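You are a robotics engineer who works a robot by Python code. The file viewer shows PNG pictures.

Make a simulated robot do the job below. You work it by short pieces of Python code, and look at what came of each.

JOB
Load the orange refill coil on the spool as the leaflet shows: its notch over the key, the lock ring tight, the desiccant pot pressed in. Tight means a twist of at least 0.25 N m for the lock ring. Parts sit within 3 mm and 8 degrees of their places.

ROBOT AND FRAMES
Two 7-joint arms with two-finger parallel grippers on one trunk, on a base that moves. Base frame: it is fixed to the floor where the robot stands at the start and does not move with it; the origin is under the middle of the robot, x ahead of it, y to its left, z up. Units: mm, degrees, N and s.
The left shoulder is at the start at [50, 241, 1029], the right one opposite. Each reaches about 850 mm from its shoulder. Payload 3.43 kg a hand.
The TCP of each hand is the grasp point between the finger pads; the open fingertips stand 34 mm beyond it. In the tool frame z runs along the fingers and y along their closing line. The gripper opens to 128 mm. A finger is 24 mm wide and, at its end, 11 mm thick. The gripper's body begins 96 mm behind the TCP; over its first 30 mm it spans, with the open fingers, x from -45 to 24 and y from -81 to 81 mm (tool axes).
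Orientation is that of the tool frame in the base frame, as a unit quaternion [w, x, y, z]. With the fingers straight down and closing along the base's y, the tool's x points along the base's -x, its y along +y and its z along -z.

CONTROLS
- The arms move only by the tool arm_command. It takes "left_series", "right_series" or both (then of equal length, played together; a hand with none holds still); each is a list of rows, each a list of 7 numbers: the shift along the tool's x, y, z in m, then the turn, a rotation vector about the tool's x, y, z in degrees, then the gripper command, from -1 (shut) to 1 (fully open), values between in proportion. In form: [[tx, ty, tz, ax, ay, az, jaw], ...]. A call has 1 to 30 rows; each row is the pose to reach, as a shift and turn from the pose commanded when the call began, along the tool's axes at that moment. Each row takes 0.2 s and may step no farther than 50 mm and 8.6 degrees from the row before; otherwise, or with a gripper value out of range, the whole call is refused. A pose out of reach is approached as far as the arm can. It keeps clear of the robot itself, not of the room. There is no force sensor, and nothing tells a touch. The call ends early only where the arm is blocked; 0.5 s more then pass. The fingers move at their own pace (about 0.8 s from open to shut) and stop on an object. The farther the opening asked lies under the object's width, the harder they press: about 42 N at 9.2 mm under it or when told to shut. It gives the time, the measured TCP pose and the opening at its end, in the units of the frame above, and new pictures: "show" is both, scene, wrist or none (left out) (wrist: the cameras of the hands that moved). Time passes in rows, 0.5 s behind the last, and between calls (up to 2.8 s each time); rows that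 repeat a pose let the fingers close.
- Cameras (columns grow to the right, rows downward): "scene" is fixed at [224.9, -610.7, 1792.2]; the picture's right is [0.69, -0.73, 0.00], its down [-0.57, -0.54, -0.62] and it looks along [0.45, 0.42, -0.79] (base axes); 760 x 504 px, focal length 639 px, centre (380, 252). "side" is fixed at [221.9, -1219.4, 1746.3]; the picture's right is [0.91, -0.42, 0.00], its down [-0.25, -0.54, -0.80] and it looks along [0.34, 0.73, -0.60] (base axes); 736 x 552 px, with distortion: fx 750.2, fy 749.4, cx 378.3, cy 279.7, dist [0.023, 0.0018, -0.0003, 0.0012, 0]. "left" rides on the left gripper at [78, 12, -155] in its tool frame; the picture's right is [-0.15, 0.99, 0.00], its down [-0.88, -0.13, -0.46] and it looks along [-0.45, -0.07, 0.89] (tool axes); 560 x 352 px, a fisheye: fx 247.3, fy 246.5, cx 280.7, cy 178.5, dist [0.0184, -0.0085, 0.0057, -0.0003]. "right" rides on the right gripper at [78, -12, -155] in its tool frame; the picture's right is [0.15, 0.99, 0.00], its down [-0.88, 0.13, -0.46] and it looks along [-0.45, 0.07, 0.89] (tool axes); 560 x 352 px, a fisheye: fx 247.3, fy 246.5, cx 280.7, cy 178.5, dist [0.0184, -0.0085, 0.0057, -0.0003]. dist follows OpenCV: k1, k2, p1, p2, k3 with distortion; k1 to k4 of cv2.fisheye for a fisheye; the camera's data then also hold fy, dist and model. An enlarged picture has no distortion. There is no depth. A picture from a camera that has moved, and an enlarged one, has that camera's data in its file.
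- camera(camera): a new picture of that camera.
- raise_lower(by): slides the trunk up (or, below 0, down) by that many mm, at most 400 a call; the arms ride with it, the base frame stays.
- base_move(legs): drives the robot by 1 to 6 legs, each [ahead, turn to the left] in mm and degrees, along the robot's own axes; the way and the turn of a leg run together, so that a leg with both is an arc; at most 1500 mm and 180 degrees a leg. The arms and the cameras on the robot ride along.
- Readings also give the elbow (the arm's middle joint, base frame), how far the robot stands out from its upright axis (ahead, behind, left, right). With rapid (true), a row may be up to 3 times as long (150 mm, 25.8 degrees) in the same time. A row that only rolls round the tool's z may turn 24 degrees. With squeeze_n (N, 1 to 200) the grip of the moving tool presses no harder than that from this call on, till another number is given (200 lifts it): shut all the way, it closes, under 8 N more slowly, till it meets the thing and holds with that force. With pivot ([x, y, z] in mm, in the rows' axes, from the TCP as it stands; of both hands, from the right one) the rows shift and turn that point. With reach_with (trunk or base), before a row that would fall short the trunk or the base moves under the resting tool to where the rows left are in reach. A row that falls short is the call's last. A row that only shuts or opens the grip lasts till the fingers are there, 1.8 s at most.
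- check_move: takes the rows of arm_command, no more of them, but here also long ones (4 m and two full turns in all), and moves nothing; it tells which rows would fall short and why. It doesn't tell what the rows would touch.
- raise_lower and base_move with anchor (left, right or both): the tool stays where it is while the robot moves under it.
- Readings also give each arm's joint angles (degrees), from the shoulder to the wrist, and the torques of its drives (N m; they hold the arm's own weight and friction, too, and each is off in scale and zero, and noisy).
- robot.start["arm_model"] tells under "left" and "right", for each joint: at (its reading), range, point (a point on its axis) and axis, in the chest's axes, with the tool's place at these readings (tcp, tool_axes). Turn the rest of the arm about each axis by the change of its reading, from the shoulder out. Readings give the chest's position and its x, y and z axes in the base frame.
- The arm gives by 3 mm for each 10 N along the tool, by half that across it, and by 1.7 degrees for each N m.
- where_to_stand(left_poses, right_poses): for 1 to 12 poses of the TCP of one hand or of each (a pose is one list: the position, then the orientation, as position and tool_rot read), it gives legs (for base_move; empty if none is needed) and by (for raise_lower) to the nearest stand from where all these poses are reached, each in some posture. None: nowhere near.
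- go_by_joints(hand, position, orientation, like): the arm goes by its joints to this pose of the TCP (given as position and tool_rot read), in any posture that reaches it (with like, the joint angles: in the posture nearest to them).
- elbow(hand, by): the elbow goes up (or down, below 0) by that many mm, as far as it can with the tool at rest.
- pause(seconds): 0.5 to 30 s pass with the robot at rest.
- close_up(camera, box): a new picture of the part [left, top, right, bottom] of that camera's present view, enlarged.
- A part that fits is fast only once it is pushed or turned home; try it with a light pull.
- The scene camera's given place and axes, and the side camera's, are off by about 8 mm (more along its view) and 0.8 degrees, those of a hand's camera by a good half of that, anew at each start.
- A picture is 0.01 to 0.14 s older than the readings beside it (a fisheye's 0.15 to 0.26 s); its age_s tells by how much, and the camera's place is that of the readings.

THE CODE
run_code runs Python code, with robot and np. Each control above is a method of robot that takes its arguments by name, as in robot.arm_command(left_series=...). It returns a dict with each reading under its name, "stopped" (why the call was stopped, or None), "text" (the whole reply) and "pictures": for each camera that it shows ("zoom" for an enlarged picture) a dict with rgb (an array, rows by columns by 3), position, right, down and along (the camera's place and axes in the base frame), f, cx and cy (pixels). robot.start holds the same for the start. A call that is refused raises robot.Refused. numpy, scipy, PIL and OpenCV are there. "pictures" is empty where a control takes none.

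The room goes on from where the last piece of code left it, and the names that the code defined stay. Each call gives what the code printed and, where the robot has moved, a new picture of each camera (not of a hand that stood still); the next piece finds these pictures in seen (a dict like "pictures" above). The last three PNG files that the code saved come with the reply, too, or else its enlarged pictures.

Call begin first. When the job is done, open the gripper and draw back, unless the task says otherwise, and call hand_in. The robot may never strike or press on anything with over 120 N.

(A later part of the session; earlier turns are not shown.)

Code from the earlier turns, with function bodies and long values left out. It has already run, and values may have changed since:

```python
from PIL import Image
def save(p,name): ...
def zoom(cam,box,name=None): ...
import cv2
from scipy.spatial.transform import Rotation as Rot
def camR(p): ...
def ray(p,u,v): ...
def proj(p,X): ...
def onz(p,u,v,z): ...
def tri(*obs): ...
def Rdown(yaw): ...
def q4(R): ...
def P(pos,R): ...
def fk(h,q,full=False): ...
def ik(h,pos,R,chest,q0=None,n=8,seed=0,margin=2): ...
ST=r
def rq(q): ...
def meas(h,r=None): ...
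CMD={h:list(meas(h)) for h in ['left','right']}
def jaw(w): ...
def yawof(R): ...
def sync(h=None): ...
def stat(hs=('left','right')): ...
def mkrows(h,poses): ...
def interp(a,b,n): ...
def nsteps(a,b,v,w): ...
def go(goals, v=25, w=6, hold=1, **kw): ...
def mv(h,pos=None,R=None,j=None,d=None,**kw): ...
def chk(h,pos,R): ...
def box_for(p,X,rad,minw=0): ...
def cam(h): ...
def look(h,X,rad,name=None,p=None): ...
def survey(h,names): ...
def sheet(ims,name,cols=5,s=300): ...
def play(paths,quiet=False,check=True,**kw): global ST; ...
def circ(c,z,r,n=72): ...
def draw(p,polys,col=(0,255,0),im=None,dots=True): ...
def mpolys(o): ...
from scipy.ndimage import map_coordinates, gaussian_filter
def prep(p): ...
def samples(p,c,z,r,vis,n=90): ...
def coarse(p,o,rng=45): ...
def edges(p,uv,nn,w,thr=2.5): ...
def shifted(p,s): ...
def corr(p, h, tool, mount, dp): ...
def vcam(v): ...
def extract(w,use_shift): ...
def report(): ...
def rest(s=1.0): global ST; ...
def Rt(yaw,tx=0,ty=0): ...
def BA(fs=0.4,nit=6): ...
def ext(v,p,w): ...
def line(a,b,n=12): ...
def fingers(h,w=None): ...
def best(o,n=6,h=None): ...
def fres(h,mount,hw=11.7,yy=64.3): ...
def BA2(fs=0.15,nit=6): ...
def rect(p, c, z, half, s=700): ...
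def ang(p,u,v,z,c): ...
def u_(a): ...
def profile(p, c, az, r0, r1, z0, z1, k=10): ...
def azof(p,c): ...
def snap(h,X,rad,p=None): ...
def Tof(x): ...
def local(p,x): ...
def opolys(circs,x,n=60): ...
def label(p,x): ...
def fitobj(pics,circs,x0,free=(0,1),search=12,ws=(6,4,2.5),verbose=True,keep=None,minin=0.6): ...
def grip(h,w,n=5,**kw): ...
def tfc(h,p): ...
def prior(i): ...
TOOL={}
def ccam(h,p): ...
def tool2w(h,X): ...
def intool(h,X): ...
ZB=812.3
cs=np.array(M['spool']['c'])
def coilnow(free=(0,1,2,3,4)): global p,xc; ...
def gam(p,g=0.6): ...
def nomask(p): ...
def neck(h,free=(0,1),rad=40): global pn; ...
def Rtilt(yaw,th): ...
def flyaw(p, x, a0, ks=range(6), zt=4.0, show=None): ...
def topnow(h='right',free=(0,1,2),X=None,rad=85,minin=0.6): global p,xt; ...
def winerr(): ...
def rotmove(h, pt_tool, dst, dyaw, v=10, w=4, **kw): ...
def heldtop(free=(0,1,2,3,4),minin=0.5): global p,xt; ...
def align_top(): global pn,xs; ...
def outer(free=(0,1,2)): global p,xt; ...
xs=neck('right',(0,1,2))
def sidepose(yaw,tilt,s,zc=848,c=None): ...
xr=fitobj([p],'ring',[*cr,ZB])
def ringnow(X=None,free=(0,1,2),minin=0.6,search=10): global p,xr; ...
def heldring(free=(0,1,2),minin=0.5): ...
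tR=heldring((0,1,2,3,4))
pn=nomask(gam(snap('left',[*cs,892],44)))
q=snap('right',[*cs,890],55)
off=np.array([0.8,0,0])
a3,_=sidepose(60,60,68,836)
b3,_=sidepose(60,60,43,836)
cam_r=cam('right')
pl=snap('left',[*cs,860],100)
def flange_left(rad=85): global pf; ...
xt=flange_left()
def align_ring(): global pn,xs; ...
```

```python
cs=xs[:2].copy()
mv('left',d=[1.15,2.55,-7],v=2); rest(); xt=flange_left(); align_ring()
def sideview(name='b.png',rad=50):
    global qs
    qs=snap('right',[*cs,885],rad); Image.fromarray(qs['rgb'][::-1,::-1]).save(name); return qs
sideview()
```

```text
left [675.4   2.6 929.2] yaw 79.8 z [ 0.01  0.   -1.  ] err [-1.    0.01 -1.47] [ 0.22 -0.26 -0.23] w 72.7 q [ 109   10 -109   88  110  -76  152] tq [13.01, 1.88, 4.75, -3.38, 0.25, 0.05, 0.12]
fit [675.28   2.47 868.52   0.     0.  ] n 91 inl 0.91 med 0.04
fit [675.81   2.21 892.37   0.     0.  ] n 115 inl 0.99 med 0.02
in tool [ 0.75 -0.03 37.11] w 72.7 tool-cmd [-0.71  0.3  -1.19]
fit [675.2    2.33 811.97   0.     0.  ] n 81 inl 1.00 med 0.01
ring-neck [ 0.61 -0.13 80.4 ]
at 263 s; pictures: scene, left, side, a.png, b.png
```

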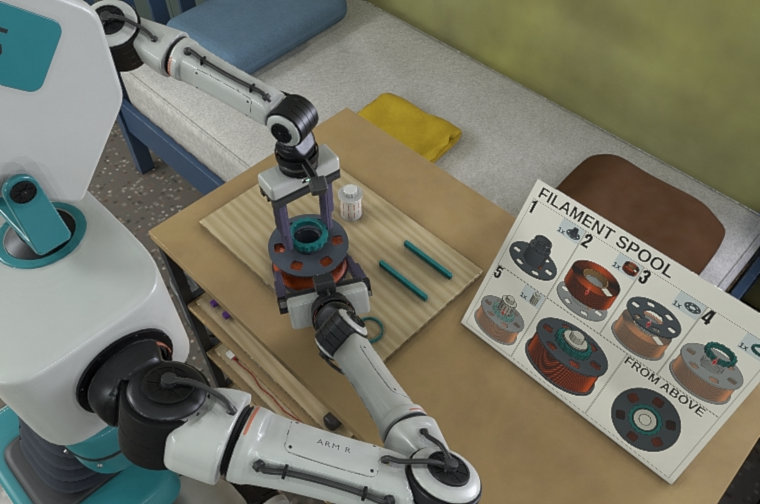

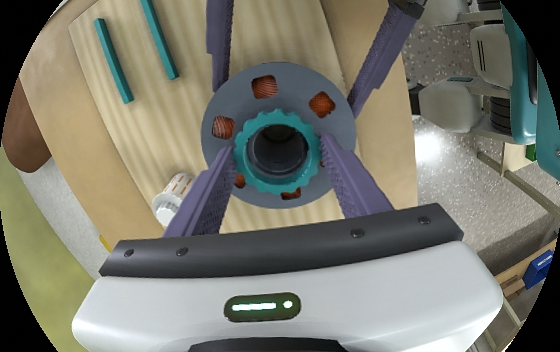

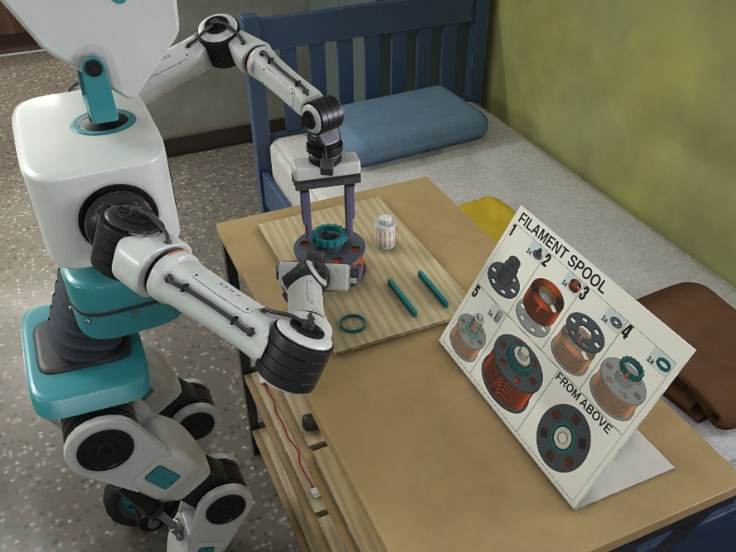

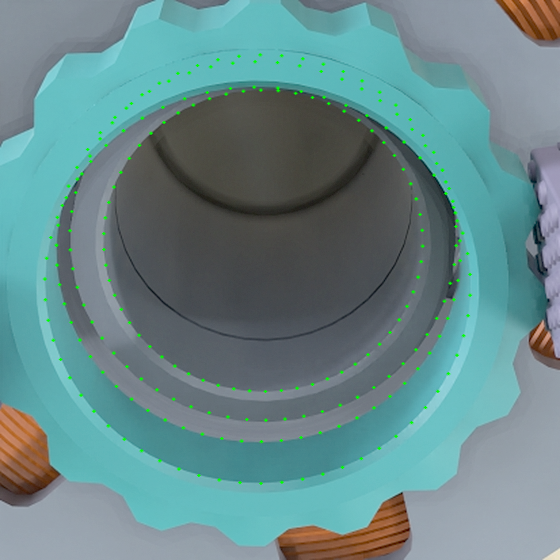

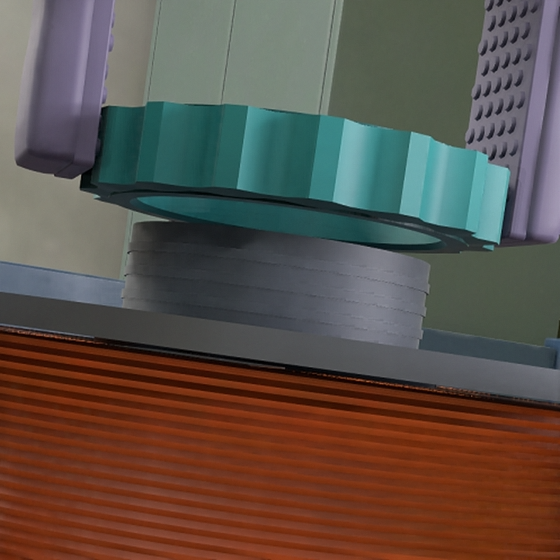

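```python
fR=cam('right'); BOXR=box_for(fR,[*cs,885],50); QS=ccam('right',zoom('right',BOXR))
def ringside(name=None):
    z=zoom('right',BOXR); q={k:v for k,v in QS.items() if k not in('lab','mask')}; q['rgb']=z['rgb']
    az=azof(q,cs); out=[]
    zs=np.arange(910,862,-0.1)
    for da in(-40,-20,0,20,40):
        b=[];tp=[]
        for dd in np.linspace(-10,10,9):
            X=np.r_[cs,0]+35.5*u_(az+da+dd)+zs[:,None]*np.array([0,0,1]); uv=proj(q,X)
            c=np.stack([map_coordinates(q['rgb'][...,k].astype(float),[uv[:,1],uv[:,0]],order=1) for k in range(3)],1)
            m=(c[:,1]>1.35*c[:,0]+4)&(c[:,2]>1.3*c[:,0])
            if m.sum()>20: tp.append(zs[m].max()); b.append(zs[m].min())
        out.append(np.median(tp) if tp else np.nan)
    if name: Image.fromarray(q['rgb'][::-1,::-1]).save(name)
    return np.array(out)
def rs(name=None):
    o=ringside(name); print('ring top',o,'mean %.2f'%np.nanmean(o),'| cmd z %.2f'%CMD['left'][0][2],'diff %.2f'%(np.nanmean(o)-CMD['left'][0][2]),'yaw %.1f'%yawof(CMD['left'][1]),'tq',ST['left_joint torques'],'w',ST['left_grip_width']); return np.nanmean(o)
h0=rs(); D0_=h0-CMD['left'][0][2]
mv('left',d=[-0.5,0.1,-3],v=1,quiet=True); rest(0.5); rs()
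for k in range(5):
    mv('left',d=[0,0,-2],v=1,quiet=True); rest(0.5); h=rs('b.png')
    if h-CMD['left'][0][2]-D0_>1.5: break
heldring(); xt=flange_left(); print(xr[:3]-xt[:3]); save(pf,'a.png')
```

```text
ring top [905.2 905.3 905.5 905.6 905.8] mean 905.48 | cmd z 930.67 diff -25.19 yaw 80.0 tq [12.85, 2.47, 4.78, -3.42, 0.27, -0.03, 0.07] w 72.7
ring top [902.  902.1 902.1 902.1 902. ] mean 902.06 | cmd z 927.67 diff -25.61 yaw 80.0 tq [12.72, 2.13, 4.73, -3.48, 0.24, 0.0, 0.1] w 72.7
ring top [899.7 899.8 899.8 899.9 899.7] mean 899.78 | cmd z 925.67 diff -25.89 yaw 80.0 tq [12.73, 1.94, 4.58, -3.25, 0.34, -0.07, 0.03] w 72.7
ring top [897.6 897.7 897.8 897.9 897.8] mean 897.76 | cmd z 923.67 diff -25.91 yaw 80.0 tq [13.7, 1.7, 5.55, -3.52, 0.36, 0.07, 0.04] w 72.7
ring top [897.6 897.7 897.8 897.9 897.8] mean 897.76 | cmd z 921.67 diff -23.91 yaw 80.0 tq [11.49, 1.47, 4.15, -2.71, 0.23, 0.31, 0.07] w 72.7
ring top [897.5 897.7 897.8 897.8 897.8] mean 897.72 | cmd z 919.67 diff -21.95 yaw 80.0 tq [10.26, 0.64, 4.04, -1.95, 0.38, 0.69, 0.15] w 72.7
fit [675.9    3.7  886.78   0.     0.  ] n 110 inl 0.73 med 0.09
in tool [ 1.41  0.22 34.38] w 72.7 tool-cmd [0.24 2.26 1.5 ]
fit [676.44   3.99 867.96   0.     0.  ] n 90 inl 0.94 med 0.04
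[-0.54 -0.29 18.83]
at 270 s; pictures: scene, right, left, side, b.png, a.png
```

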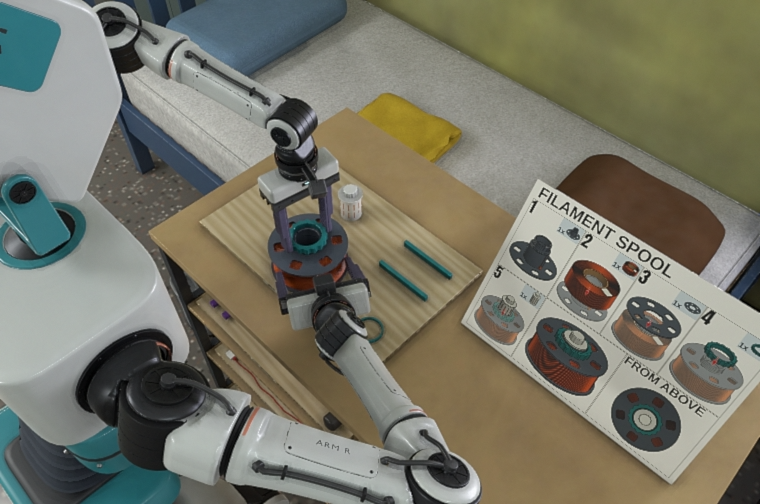

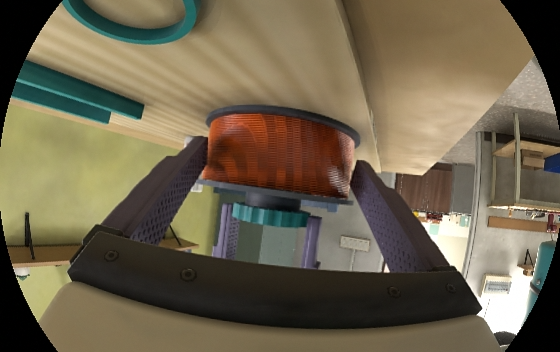

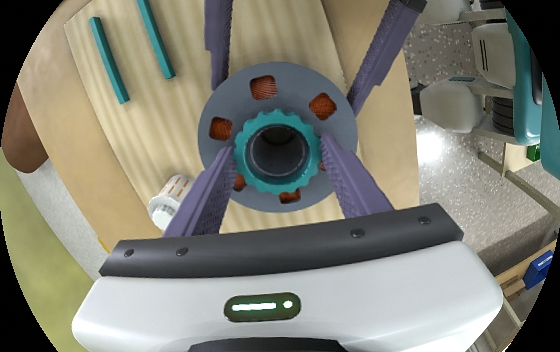

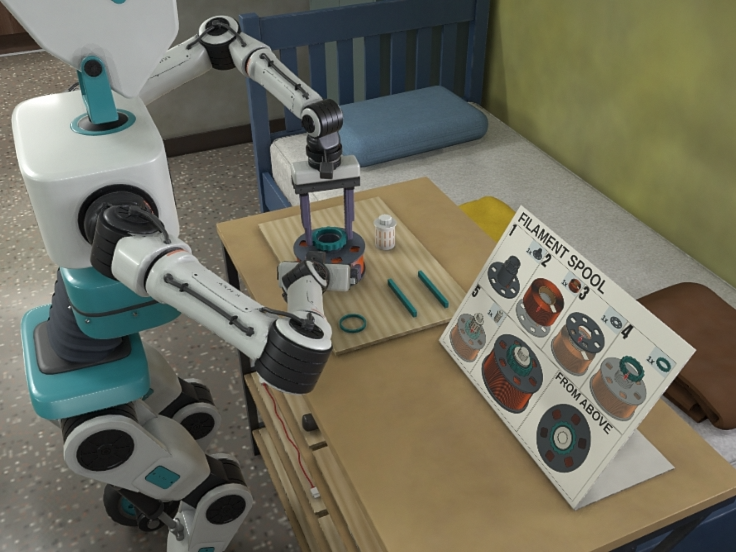

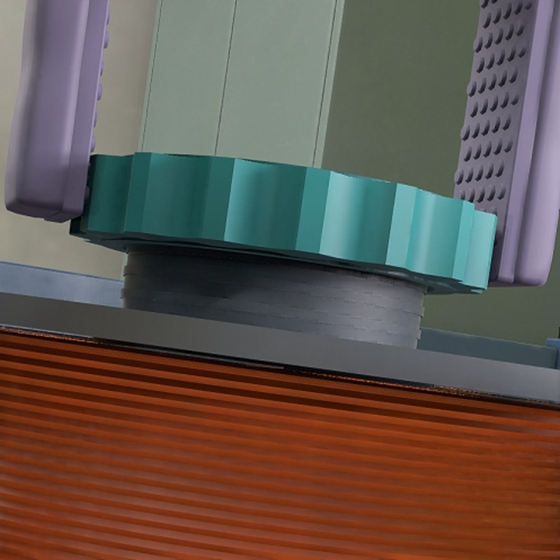

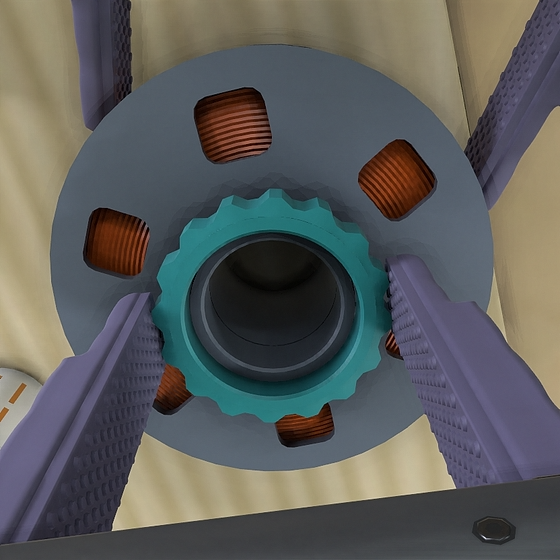

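```python
PT=np.array([0.72,-0.03,37.2])
def twist(dyaw,dz=0,w=6,quiet=True,pt=None,**kw):
    pt=PT if pt is None else pt
    a=CMD['left'][0]+CMD['left'][1].apply(pt)
    return rotmove('left',pt,a+[0,0,dz],dyaw,w=w,quiet=quiet,**kw)
mv('left',d=[0,0,1.5],v=1,quiet=True); rest(0.5); rs()
for k in range(3):
    twist(-30,-0.2); rest(0.5); rs('b.png')
stat()
```

```text
ring top [897.4 897.4 897.5 897.5 897.4] mean 897.44 | cmd z 921.17 diff -23.73 yaw 80.0 tq [11.08, 0.71, 4.73, -2.16, 0.71, 0.48, 0.04] w 72.7
ring top [896.9 897.  897.1 897.1 897. ] mean 897.02 | cmd z 920.97 diff -23.95 yaw 50.0 tq [10.9, 0.49, 5.15, -2.47, 0.67, 0.87, 0.02] w 72.7
ring top [896.4 896.6 896.7 896.7 891.8] mean 895.64 | cmd z 920.77 diff -25.13 yaw 20.0 tq [10.39, -0.99, 5.33, -1.04, 1.34, 0.69, 0.01] w 72.7
ring top [896.2 896.3 896.3 886.4 887.4] mean 892.52 | cmd z 920.57 diff -28.05 yaw -10.0 tq [10.6, -1.2, 5.17, -0.53, 1.21, 0.65, 0.01] w 72.7
left [679.2   5.3 920.8] yaw -9.6 z [ 0.01 -0.   -1.  ] err [2.68 3.42 0.23] [-0.14 -0.33  0.36] w 72.7 q [ 103   12 -103   88  103  -80   64] tq [10.6, -1.2, 5.17, -0.53, 1.21, 0.65, 0.01]
right [640.3 -58.9 862.5] yaw 60.0 z [ 0.43  0.75 -0.51] err [-0.23 -1.5  -0.55] [-0.35  0.1  -0.01] w 114.6 q [  69   60 -101  127 -152   18 -140] tq [9.17, -1.12, 5.57, 4.04, -0.35, -1.36, -0.09]
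at 276 s; pictures: scene, left, side, b.png
```

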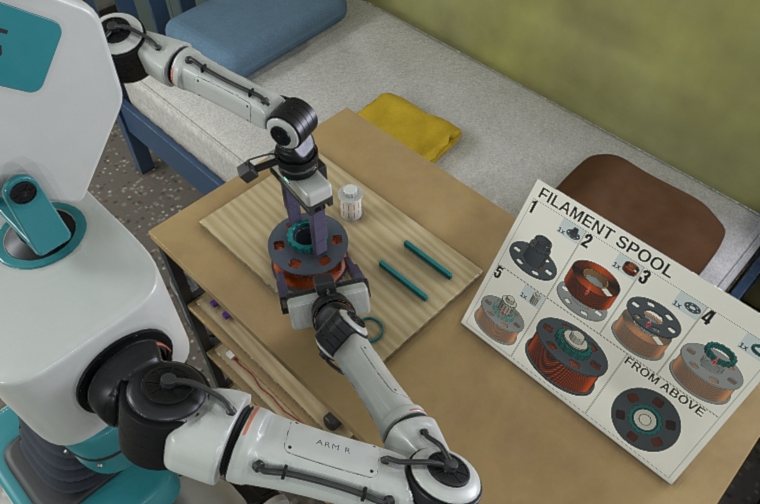

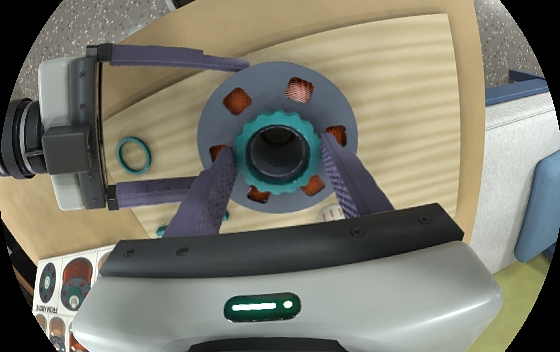

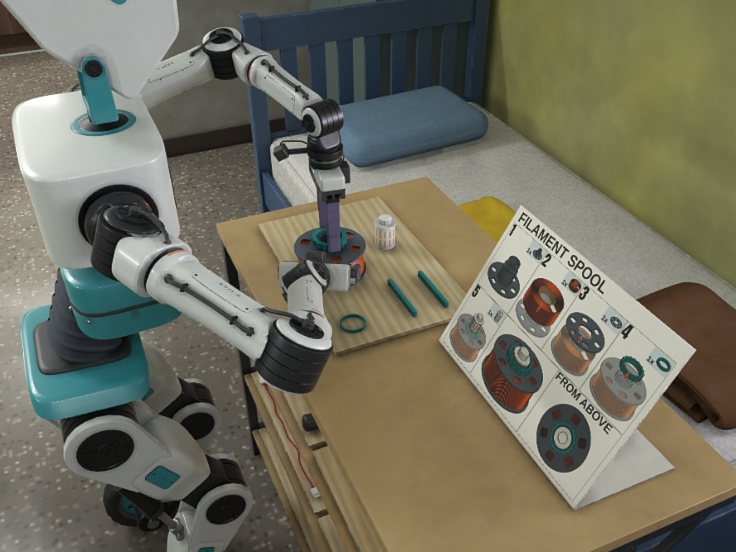

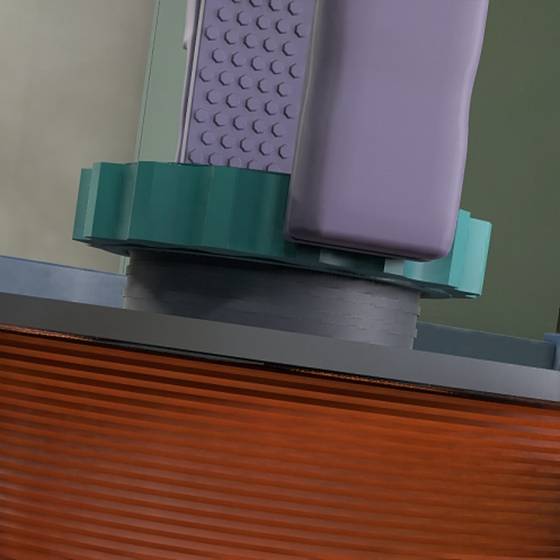

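```python
grip('right',128,5); rest(); stat()
xt=flange_left(); cs=xt[:2].copy(); print(flyaw(pf,xt,144.4)); print('flange in tool',intool('left',xt),'tool-cmd',TOOL['left'][0]-CMD['left'][0])
pn=nomask(gam(snap('left',[*cs,890],44),0.8)); save(pn,'a.png')
rs('b.png')
```

```text
right [640.  -56.3 863.6] yaw 59.9 z [ 0.44  0.75 -0.5 ] err [-0.53  1.1   0.55] [ 0.04 -0.27 -0.06] w 127.8 q [  67   60 -100  127 -153   18 -140] tq [8.92, 2.14, 4.8, 3.07, -0.26, -0.63, -0.04]
left [676.4   3.5 921.2] yaw -9.8 z [ 0. -0. -1.] err [-0.12  1.62  0.63] [-0.13 -0.22  0.24] w 72.7 q [ 103   12 -103   88  103  -80   64] tq [11.02, 0.0, 4.51, -1.58, 0.66, 0.3, -0.01]
right [640.1 -56.4 863.6] yaw 59.9 z [ 0.44  0.75 -0.5 ] err [-0.43  1.    0.55] [ 0.04 -0.27 -0.06] w 127.8 q [  67   60 -100  127 -153   18 -140] tq [8.78, 1.53, 4.94, 3.12, -0.23, -0.63, -0.05]
fit [674.59   2.9  868.07   0.     0.  ] n 97 inl 0.92 med 0.05
windows []
numpy/_core/fromnumeric.py:3860: RuntimeWarning: Mean of empty slice.
  return _methods._mean(a, axis=axis, dtype=dtype,
numpy/_core/_methods.py:144: RuntimeWarning: invalid value encountered in scalar divide
  ret = ret.dtype.type(ret / rcount)
nan
flange in tool [ 0.81 -0.22 52.25] tool-cmd [-1.24  1.3  -0.25]
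ring top [896.4 896.7 896.8 886.7 887.2] mean 892.76 | cmd z 920.57 diff -27.81 yaw -10.0 tq [11.02, 0.0, 4.51, -1.58, 0.66, 0.3, -0.01] w 72.7
at 279 s; pictures: scene, right, side, a.png, b.png
```

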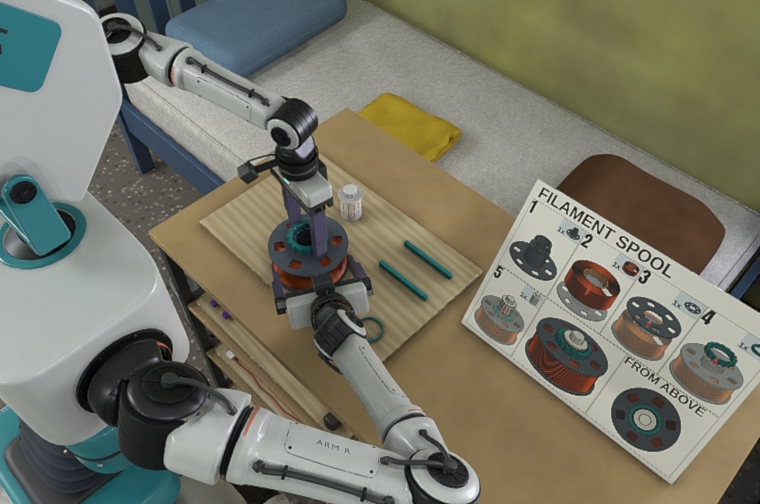

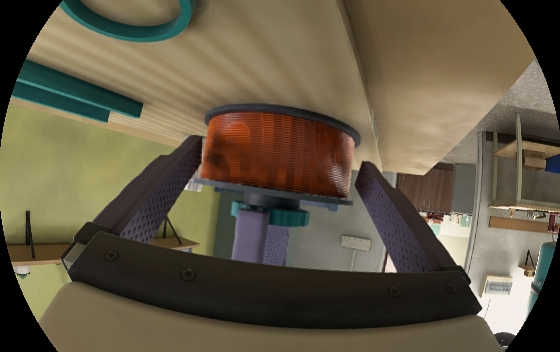

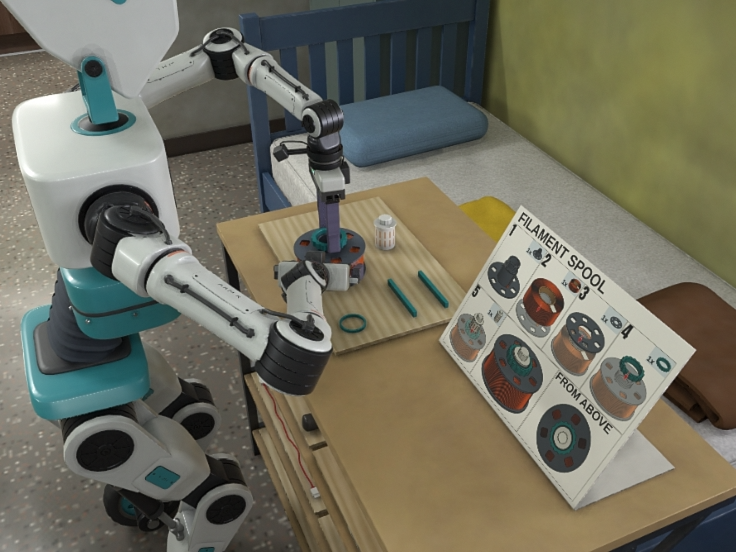

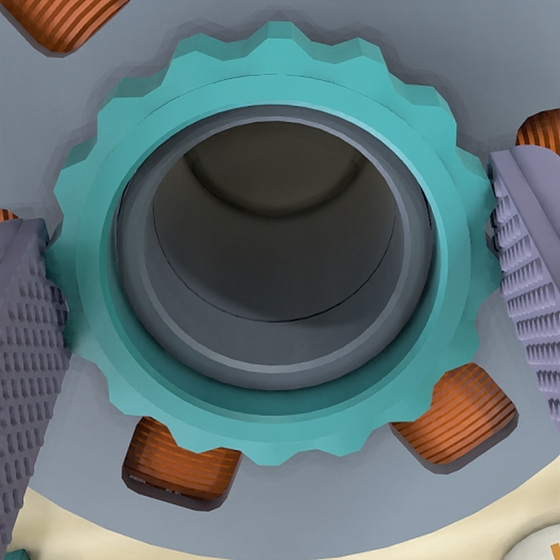

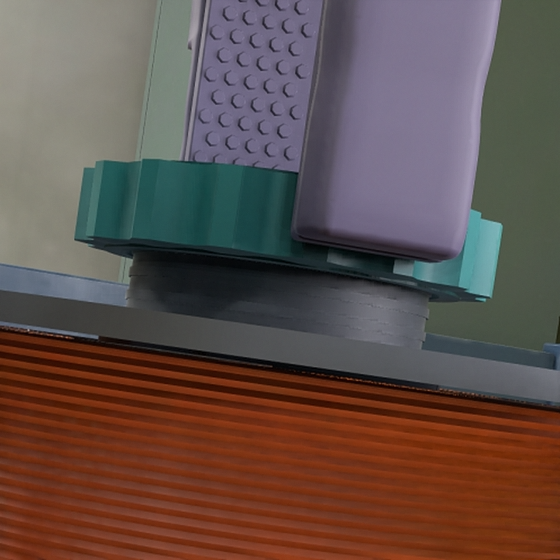

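```python
def spoolyaw(p,x,a0=144.4):
    q=local(p,x); im=rect(q,[0,0],4,70,560).astype(float)
    g=(np.arange(560)-279.5)*0.25; Y,X=np.meshgrid(-g,-g); rr=np.hypot(X,Y); A=np.degrees(np.arctan2(Y,X))
    s=cv2.GaussianBlur(im,(0,0),2); m=(s[...,0]>1.25*s[...,2]+3)&(rr>47)&(rr<61)
    n,lab=cv2.connectedComponents(m.astype(np.uint8)); out=[]
    for k in range(1,n):
        mk=lab==k; ar=mk.sum()/16
        if ar>235:
            a=np.degrees(np.arctan2(Y[mk].mean(),X[mk].mean())); out.append(round(float((a-a0+30)%60-30+a0),1))
    return out
def state(name=None):
    global xt,cs
    xt=flange_left(); cs=xt[:2].copy(); t=intool('left',xt)
    print('   gap %.2f'%(t[2]-4-PT[2]),'flange in tool',t,'spool yaw',spoolyaw(pf,xt),'tool-cmd',TOOL['left'][0]-CMD['left'][0],'yaw %.1f'%yawof(CMD['left'][1]),'tq',ST['left_joint torques'],'q7',ST['left_joint angles'][6],'w',ST['left_grip_width'])
    if name: save(pf,name)
    return t[2]-4-PT[2]
state()
mv('left',d=[0,0.5,0.8],v=1,quiet=True)
for k in range(3):
    twist(-66,-66/360*4); rest(0.5); state('a.png')
rs('b.png')
```

```text
fit [674.59   2.92 868.04   0.     0.  ] n 95 inl 0.94 med 0.04
   gap 11.08 flange in tool [ 0.82 -0.2  52.28] spool yaw [142.8, 141.8, 142.0, 141.7] tool-cmd [-1.24  1.3  -0.25] yaw -10.0 tq [11.02, 0.0, 4.51, -1.58, 0.66, 0.3, -0.01] q7 64.4 w 72.7
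fit [674.67   0.68 868.39   0.     0.  ] n 93 inl 0.91 med 0.04
   gap 10.18 flange in tool [ 0.54  0.   51.38] spool yaw [143.7, 142.4, 141.7, 141.6, 141.4] tool-cmd [-1.1  -1.44 -0.87] yaw -76.0 tq [11.51, 0.96, 4.54, -1.48, 0.47, 0.0, -0.02] q7 -1.5 w 72.7
fit [674.18   2.29 868.79   0.     0.  ] n 90 inl 0.93 med 0.04
   gap 9.47 flange in tool [ 0.72  0.19 50.67] spool yaw [141.7, 142.7, 141.0, 141.0, 141.4] tool-cmd [-1.57 -0.12 -0.44] yaw -142.0 tq [11.82, 1.38, 4.31, -1.54, 0.36, 0.01, 0.05] q7 -67.0 w 72.7
fit [674.8    3.54 869.14   0.     0.  ] n 94 inl 0.99 med 0.04
   gap 8.82 flange in tool [ 0.92  0.16 50.02] spool yaw [141.0, 141.8, 142.2, 141.5] tool-cmd [-1.18  1.14 -0.01] yaw 152.0 tq [11.83, 1.49, 4.27, -0.67, 0.49, -0.37, 0.03] q7 -132.4 w 72.7
ring top [894.5  890.2  883.8  885.25 895.  ] mean 889.75 | cmd z 919.17 diff -29.42 yaw 152.0 tq [11.83, 1.49, 4.27, -0.67, 0.49, -0.37, 0.03] w 72.7
at 288 s; pictures: scene, left, side, a.png, b.png
```

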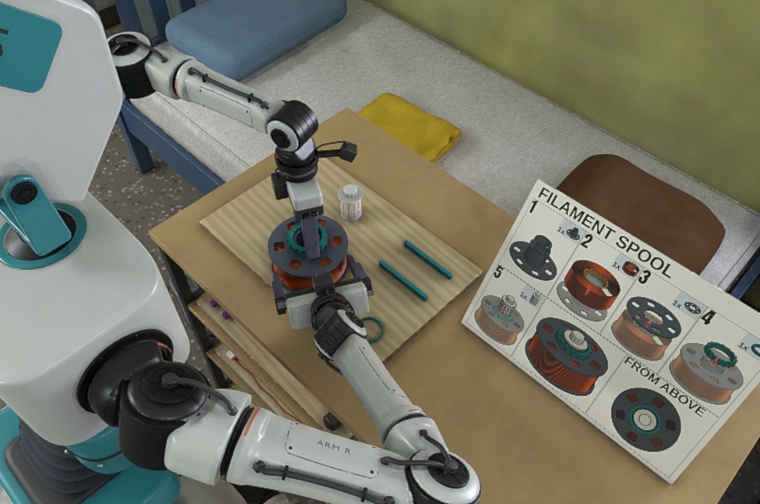

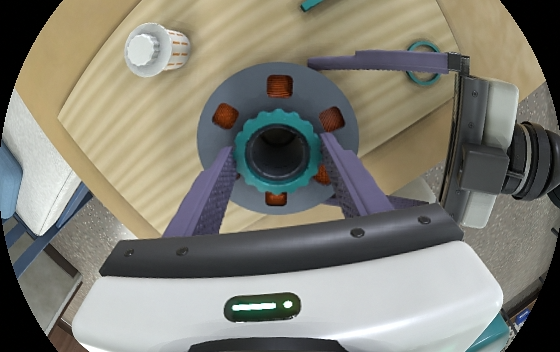

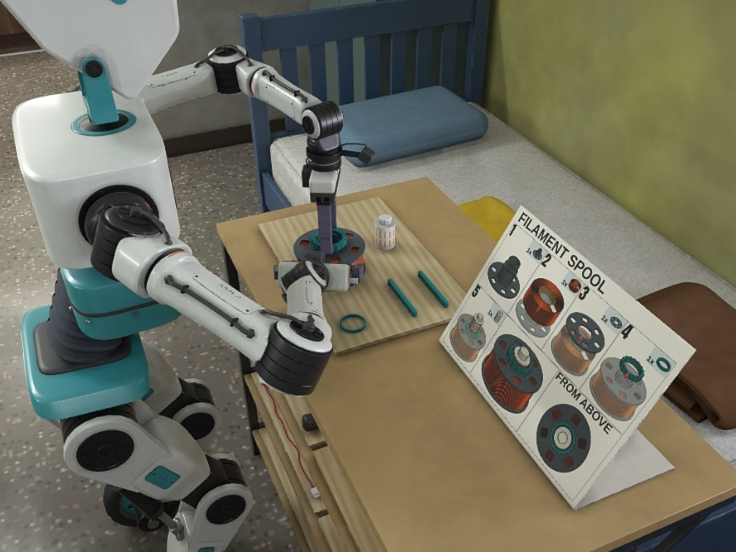

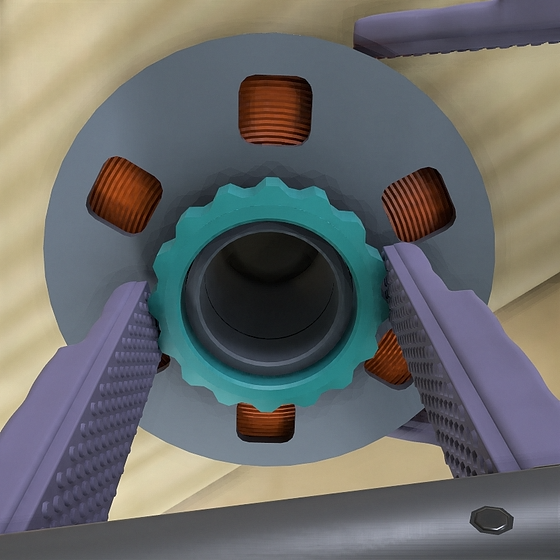

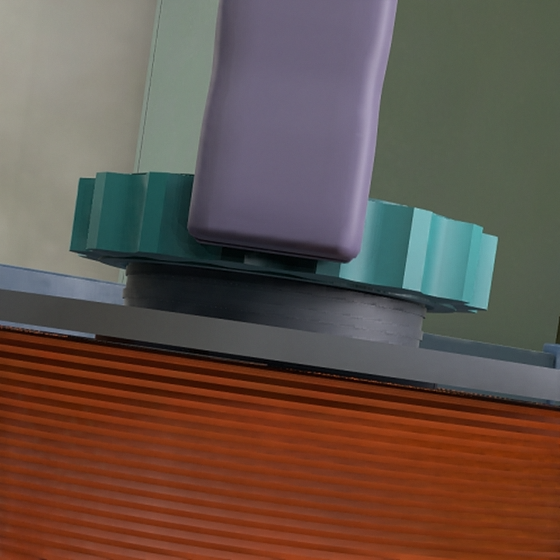

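```python
def regrip(back=292.5,sq=15):
    grip('left',86,4,quiet=True)
    n=int(np.ceil(back/150))
    for k in range(n): twist(back/n,0,w=8)
    rest(0.5); xt=flange_left(); t=intool('left',xt); print('before closing: flange in tool',t)
    d=CMD['left'][1].apply([t[0]-PT[0],t[1],0])
    assert np.linalg.norm(d)<3
    mv('left',d=d,v=1,quiet=True)
    grip('left',0,6,squeeze_n=sq,quiet=True); rest(0.5)
mv('left',d=[0,0,0.8],v=1,quiet=True)
for s in range(2):
    regrip(); state(); rs()
    for k in range(3):
        twist(-97.5,-97.5/360*4.05); rest(0.5); state('a.png')
    rs('b.png')
```

```text
fit [675.07   2.2  868.6    0.     0.  ] n 92 inl 0.99 med 0.04
before closing: flange in tool [ 1.02  0.05 49.79]
fit [675.03   2.23 868.54   0.     0.  ] n 90 inl 0.99 med 0.06
   gap 8.56 flange in tool [ 1.16 -0.05 49.76] spool yaw [141.3, 141.9, 141.7, 142.2] tool-cmd [-0.79  0.51 -1.67] yaw 84.5 tq [12.5, 2.03, 4.95, -3.27, 0.22, 0.02, 0.07] q7 157.3 w 72.9
ring top [894.5 894.8 894.9 894.9 894.8] mean 894.78 | cmd z 919.97 diff -25.19 yaw 84.5 tq [12.5, 2.03, 4.95, -3.27, 0.22, 0.02, 0.07] w 72.9
fit [674.42   2.58 869.03   0.     0.  ] n 96 inl 0.93 med 0.04
   gap 7.46 flange in tool [ 0.93 -0.27 48.66] spool yaw [141.7, 141.3, 141.2, 140.8] tool-cmd [-1.11  0.74 -1.18] yaw -13.0 tq [12.87, 1.77, 4.91, -2.57, 0.27, 0.01, 0.1] q7 61.7 w 72.9
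fit [672.97   2.1  868.91   0.     0.  ] n 99 inl 0.94 med 0.03
   gap 6.27 flange in tool [ 0.74  0.01 47.47] spool yaw [141.6, 140.7, 141.6, 140.4, 141.6] tool-cmd [-2.52  0.01 -1.4 ] yaw -110.5 tq [13.41, 1.51, 5.02, -2.01, 0.19, -0.05, 0.09] q7 -35.2 w 72.9
fit [674.86   3.17 868.61   0.     0.  ] n 95 inl 0.97 med 0.05
   gap 5.26 flange in tool [ 1.03  0.14 46.46] spool yaw [139.3, 140.1, 140.8, 139.8] tool-cmd [-1.06  1.1  -1.6 ] yaw 152.0 tq [12.94, 1.02, 5.08, -1.61, 0.23, 0.0, 0.06] q7 -132.1 w 72.9
ring top [891.5 882.5   nan 891.6 891.7] mean 889.32 | cmd z 916.68 diff -27.35 yaw 152.0 tq [12.94, 1.02, 5.08, -1.61, 0.23, 0.0, 0.06] w 72.9
fit [673.94   4.23 869.66   0.     0.  ] n 92 inl 0.99 med 0.04
before closing: flange in tool [ 0.9  -0.25 47.18]
fit [675.35   3.41 869.32   0.     0.  ] n 90 inl 0.96 med 0.04
   gap 5.94 flange in tool [ 0.34 -0.03 47.14] spool yaw [139.3, 139.8, 139.8, 140.4] tool-cmd [-0.67  0.9  -0.22] yaw 84.5 tq [13.25, 2.12, 4.58, -3.28, 0.1, -0.01, 0.02] q7 157.5 w 73.0
ring top [891.4 891.7 891.8 891.7 891.6] mean 891.64 | cmd z 916.68 diff -25.04 yaw 84.5 tq [13.25, 2.12, 4.58, -3.28, 0.1, -0.01, 0.02] w 73.0
fit [675.77   2.89 867.52   0.     0.  ] n 95 inl 0.94 med 0.04
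   gap 4.92 flange in tool [ 0.09 -0.33 46.12] spool yaw [138.8, 138.4, 138.4, 138.1] tool-cmd [-0.71  1.27 -1.95] yaw -13.0 tq [11.58, 0.87, 4.78, -1.26, 0.87, 0.1, 0.06] q7 61.3 w 73.0
fit [674.18   1.26 868.95   0.     0.  ] n 98 inl 0.91 med 0.04
   gap 3.74 flange in tool [-0.26 -0.11 44.94] spool yaw [137.9, 137.1, 137.7, 136.9] tool-cmd [-1.45  0.08 -0.59] yaw -110.5 tq [11.56, 1.05, 4.56, -1.36, 0.47, 0.1, 0.03] q7 -35.2 w 73.0
fit [674.97   3.67 869.56   0.     0.  ] n 94 inl 0.94 med 0.05
   gap 2.79 flange in tool [ 0.07  0.18 43.99] spool yaw [134.8, 135.5, 136.7, 135.1, 134.8] tool-cmd [-0.34  1.58  0.16] yaw 152.0 tq [13.67, 1.58, 5.02, -2.17, -0.03, 0.06, 0.09] q7 -132.6 w 72.9
ring top [888.2  888.4  877.85 883.25 888.3 ] mean 885.20 | cmd z 913.39 diff -28.19 yaw 152.0 tq [13.67, 1.58, 5.02, -2.17, -0.03, 0.06, 0.09] w 72.9
at 342 s; pictures: scene, left, side, a.png, b.png
```

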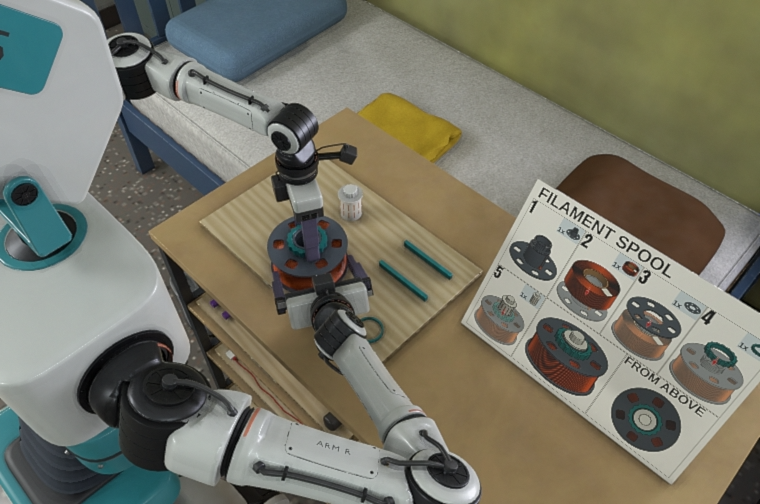

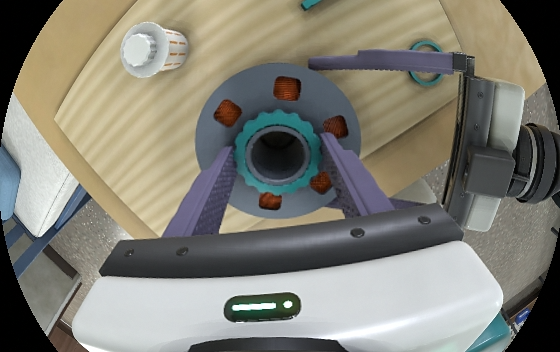

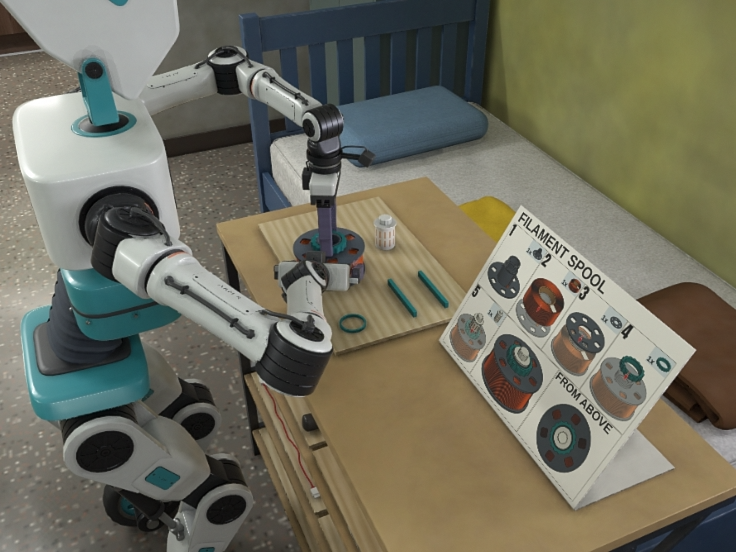

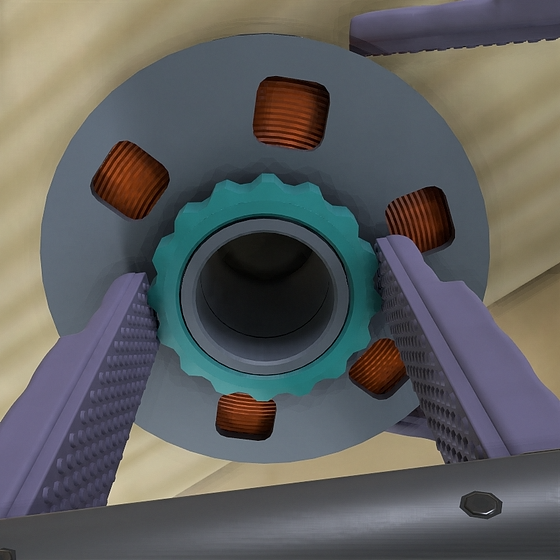

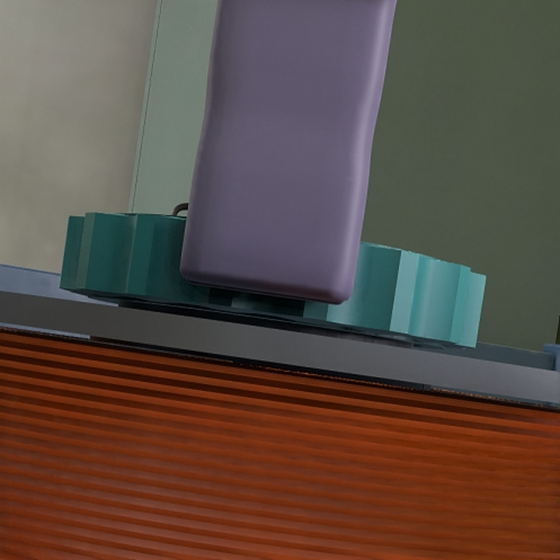

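```python
grip('left',86,4,quiet=True)
for k in range(2): twist(150,0,w=8)
rest(0.5); state()
cs=np.array([674.9,3.0]) if np.linalg.norm(cs-[674.9,3.0])<1.2 else cs
f=cam('right'); ccam('right',f); print('right tool-cmd',TOOL['right'][0]-CMD['right'][0])
b4,R4=sidepose(60,60,39.8,836)
mv('right',b4-np.array([0.2,0.2,-0.5]),v=1.5); rest(0.5); state()
grip('right',112,5,squeeze_n=200); rest(); stat(['right']); state('a.png')
ptR=CMD['right'][1].inv().apply(np.r_[cs,850]-CMD['right'][0])
R5=Rot.from_euler('z',10,degrees=True)*CMD['right'][1]
chk('right',np.r_[cs,850]-R5.apply(ptR),R5)
```

```text
fit [674.94   3.29 869.62   0.     0.  ] n 92 inl 0.99 med 0.05
   gap 2.19 flange in tool [ 0.42  0.54 43.39] spool yaw [134.9, 135.1, 135.3, 135.6] tool-cmd [-0.37  0.91 -0.37] yaw 92.0 tq [12.54, 1.63, 4.97, -3.35, 0.21, -0.02, 0.04] q7 164.9 w 86.1
right tool-cmd [ 0.62  0.6  -0.38]
right [643.2 -50.7 862.1] yaw 59.9 z [ 0.44  0.75 -0.5 ] err [ 0.22  1.44 -1.45] [ 0.04 -0.27 -0.06] w 127.8 q [  67   59  -99  126 -153   19 -140] tq [8.7, 1.29, 5.16, 3.2, -0.38, -0.58, 0.05]
fit [675.     3.35 869.75   0.     0.  ] n 91 inl 0.97 med 0.04
   gap 2.08 flange in tool [ 0.4   0.38 43.28] spool yaw [134.9, 135.1, 135.3, 135.6] tool-cmd [-0.46  0.93 -0.36] yaw 92.0 tq [12.77, 2.46, 4.78, -3.07, 0.28, -0.01, 0.07] q7 164.9 w 86.1
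right [642.  -51.2 862.2] yaw 60.1 z [ 0.43  0.75 -0.5 ] err [-0.98  0.94 -1.35] [ 0.08 -0.25  0.08] w 112.1 q [  68   59  -99  127 -153   19 -140] tq [9.8, 0.57, 5.39, 2.95, -0.32, -0.74, -0.02]
right [642.  -51.2 862.2] yaw 60.1 z [ 0.43  0.75 -0.5 ] err [-0.98  0.94 -1.35] [-0.06 -0.21  0.06] w 112.1 q [  68   59  -99  127 -153   19 -140] tq [9.59, 0.75, 5.68, 3.07, -0.35, -0.79, -0.03]
fit [673.13   5.93 868.85   0.     0.  ] n 13 inl 0.46 med 0.45
Traceback (most recent call last):
  File "code63", line 9, in <module>
    grip('right',112,5,squeeze_n=200); rest(); stat(['right']); state('a.png')
                                                                ~~~~~^^^^^^^^^
  File "code61", line 14, in state
    xt=flange_left(); cs=xt[:2].copy(); t=intool('left',xt)
  File "code56", line 4, in flange_left
    pf=snap('left',[*cs,872],rad); x=fitobj([pf],[(4,74.62,'all')],[*cs,868.2],free=(0,1,2),search=8); return x
                                     ~~~~~~^^^^^^^^^^^^^^^^^^^^^^^^^^^^^^^^^^^^^^^^^^^^^^^^^^^^^^^^^^
  File "code30", line 30, in fitobj
    Image.fromarray(draw(pics[0],opolys(circs,x))).save('bad.png'); raise RuntimeError('bad fit')
                                                                    ^^^^^^^^^^^^^^^^^^^^^^^^^^^^^
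RuntimeError: bad fit
at 356 s; pictures: scene, right, left, side, bad.png
```

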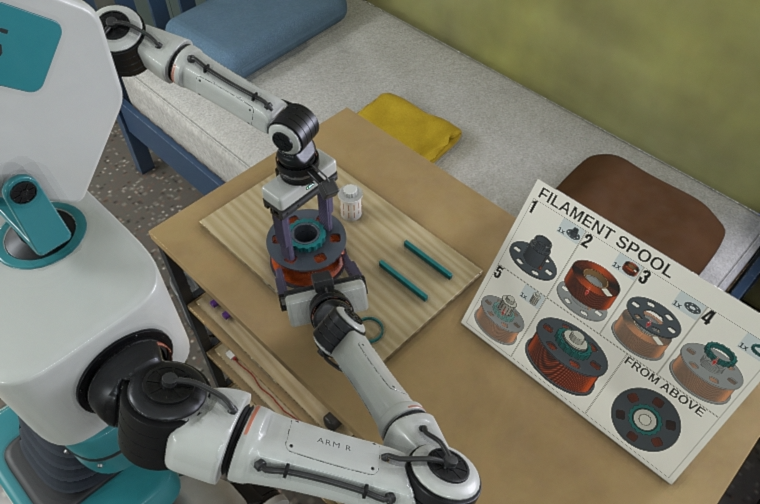

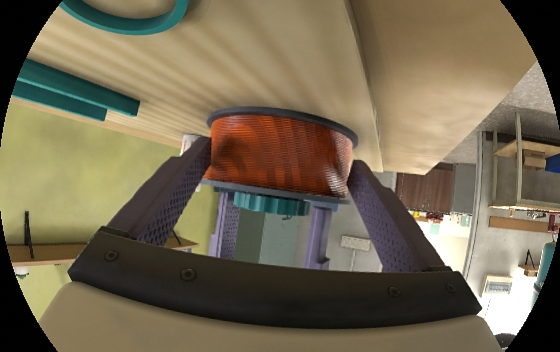

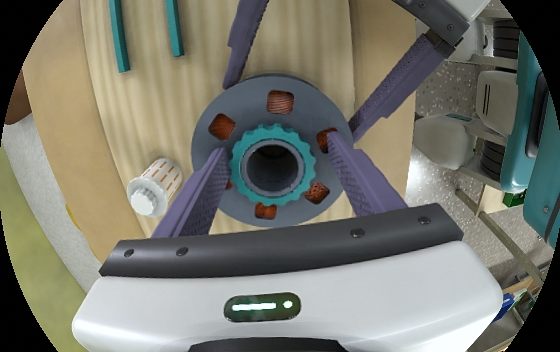

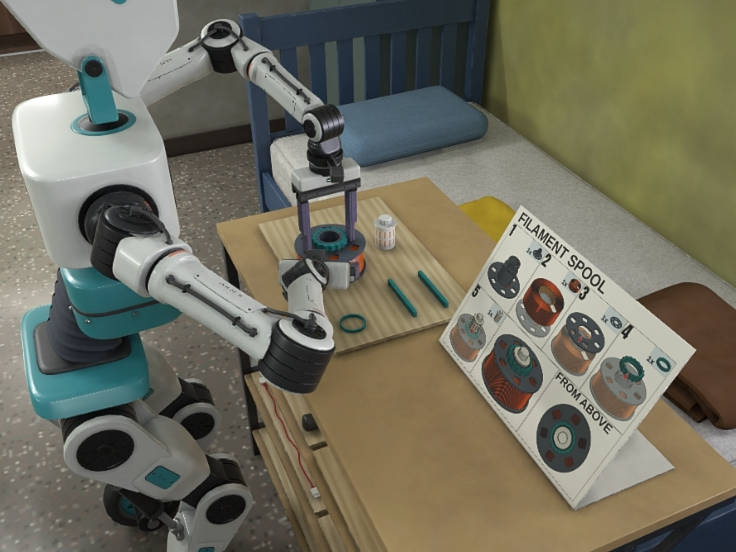

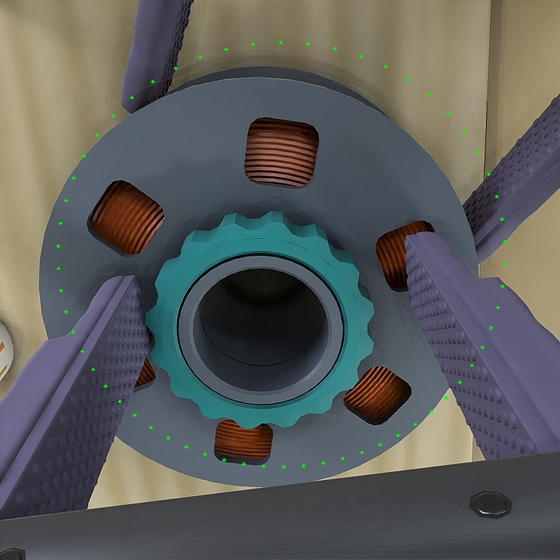

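```python
grip('right',128,5); mv('right',d=-28*u_(60)+[0,0,14],v=4); rest()
pf=snap('left',[680,12,872],92); xt=fitobj([pf],[(4,74.62,'all')],[681,13,868.5],free=(0,1,2),search=25); cs=xt[:2].copy()
state('a.png'); stat()
```

```text
right [642.5 -50.7 862.7] yaw 60.0 z [ 0.43  0.75 -0.5 ] err [-0.48  1.44 -0.85] [-0.01 -0.18 -0.03] w 127.8 q [  68   59  -99  127 -153   19 -140] tq [8.95, 1.67, 5.07, 3.02, -0.25, -0.67, -0.02]
right [628.9 -76.4 878. ] yaw 60.1 z [ 0.43  0.75 -0.5 ] err [-0.08 -0.01  0.45] [ 0.03 -0.16  0.11] w 127.8 q [  72   65 -103  131 -149   16 -143] tq [8.53, 1.77, 4.33, 3.21, -0.13, -0.6, -0.07]
fit [681.83  14.38 869.75   0.     0.  ] n 91 inl 0.88 med 0.07
fit [681.81  14.38 869.76   0.     0.  ] n 91 inl 0.89 med 0.07
   gap 2.00 flange in tool [-10.39  -6.65  43.2 ] spool yaw [135.5, 135.7, 135.9, 136.2] tool-cmd [-0.32  0.93 -0.46] yaw 92.0 tq [12.73, 2.29, 5.02, -2.86, 0.29, -0.02, 0.07] q7 164.9 w 86.2
left [675.1   3.2 911. ] yaw 91.9 z [-0.  0. -1.] err [-0.8   0.5  -2.39] [ 0.24  0.25 -0.06] w 86.2 q [ 107   10 -110   88  108  -75  165] tq [12.73, 2.29, 5.02, -2.86, 0.29, -0.02, 0.07]
right [629.  -76.6 877.8] yaw 60.1 z [ 0.43  0.75 -0.5 ] err [ 0.02 -0.21  0.25] [ 0.03 -0.16  0.11] w 127.8 q [  72   65 -103  131 -149   16 -143] tq [7.98, 1.36, 4.95, 2.96, -0.2, -0.67, -0.04]
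at 361 s; pictures: scene, right, side, a.png
```

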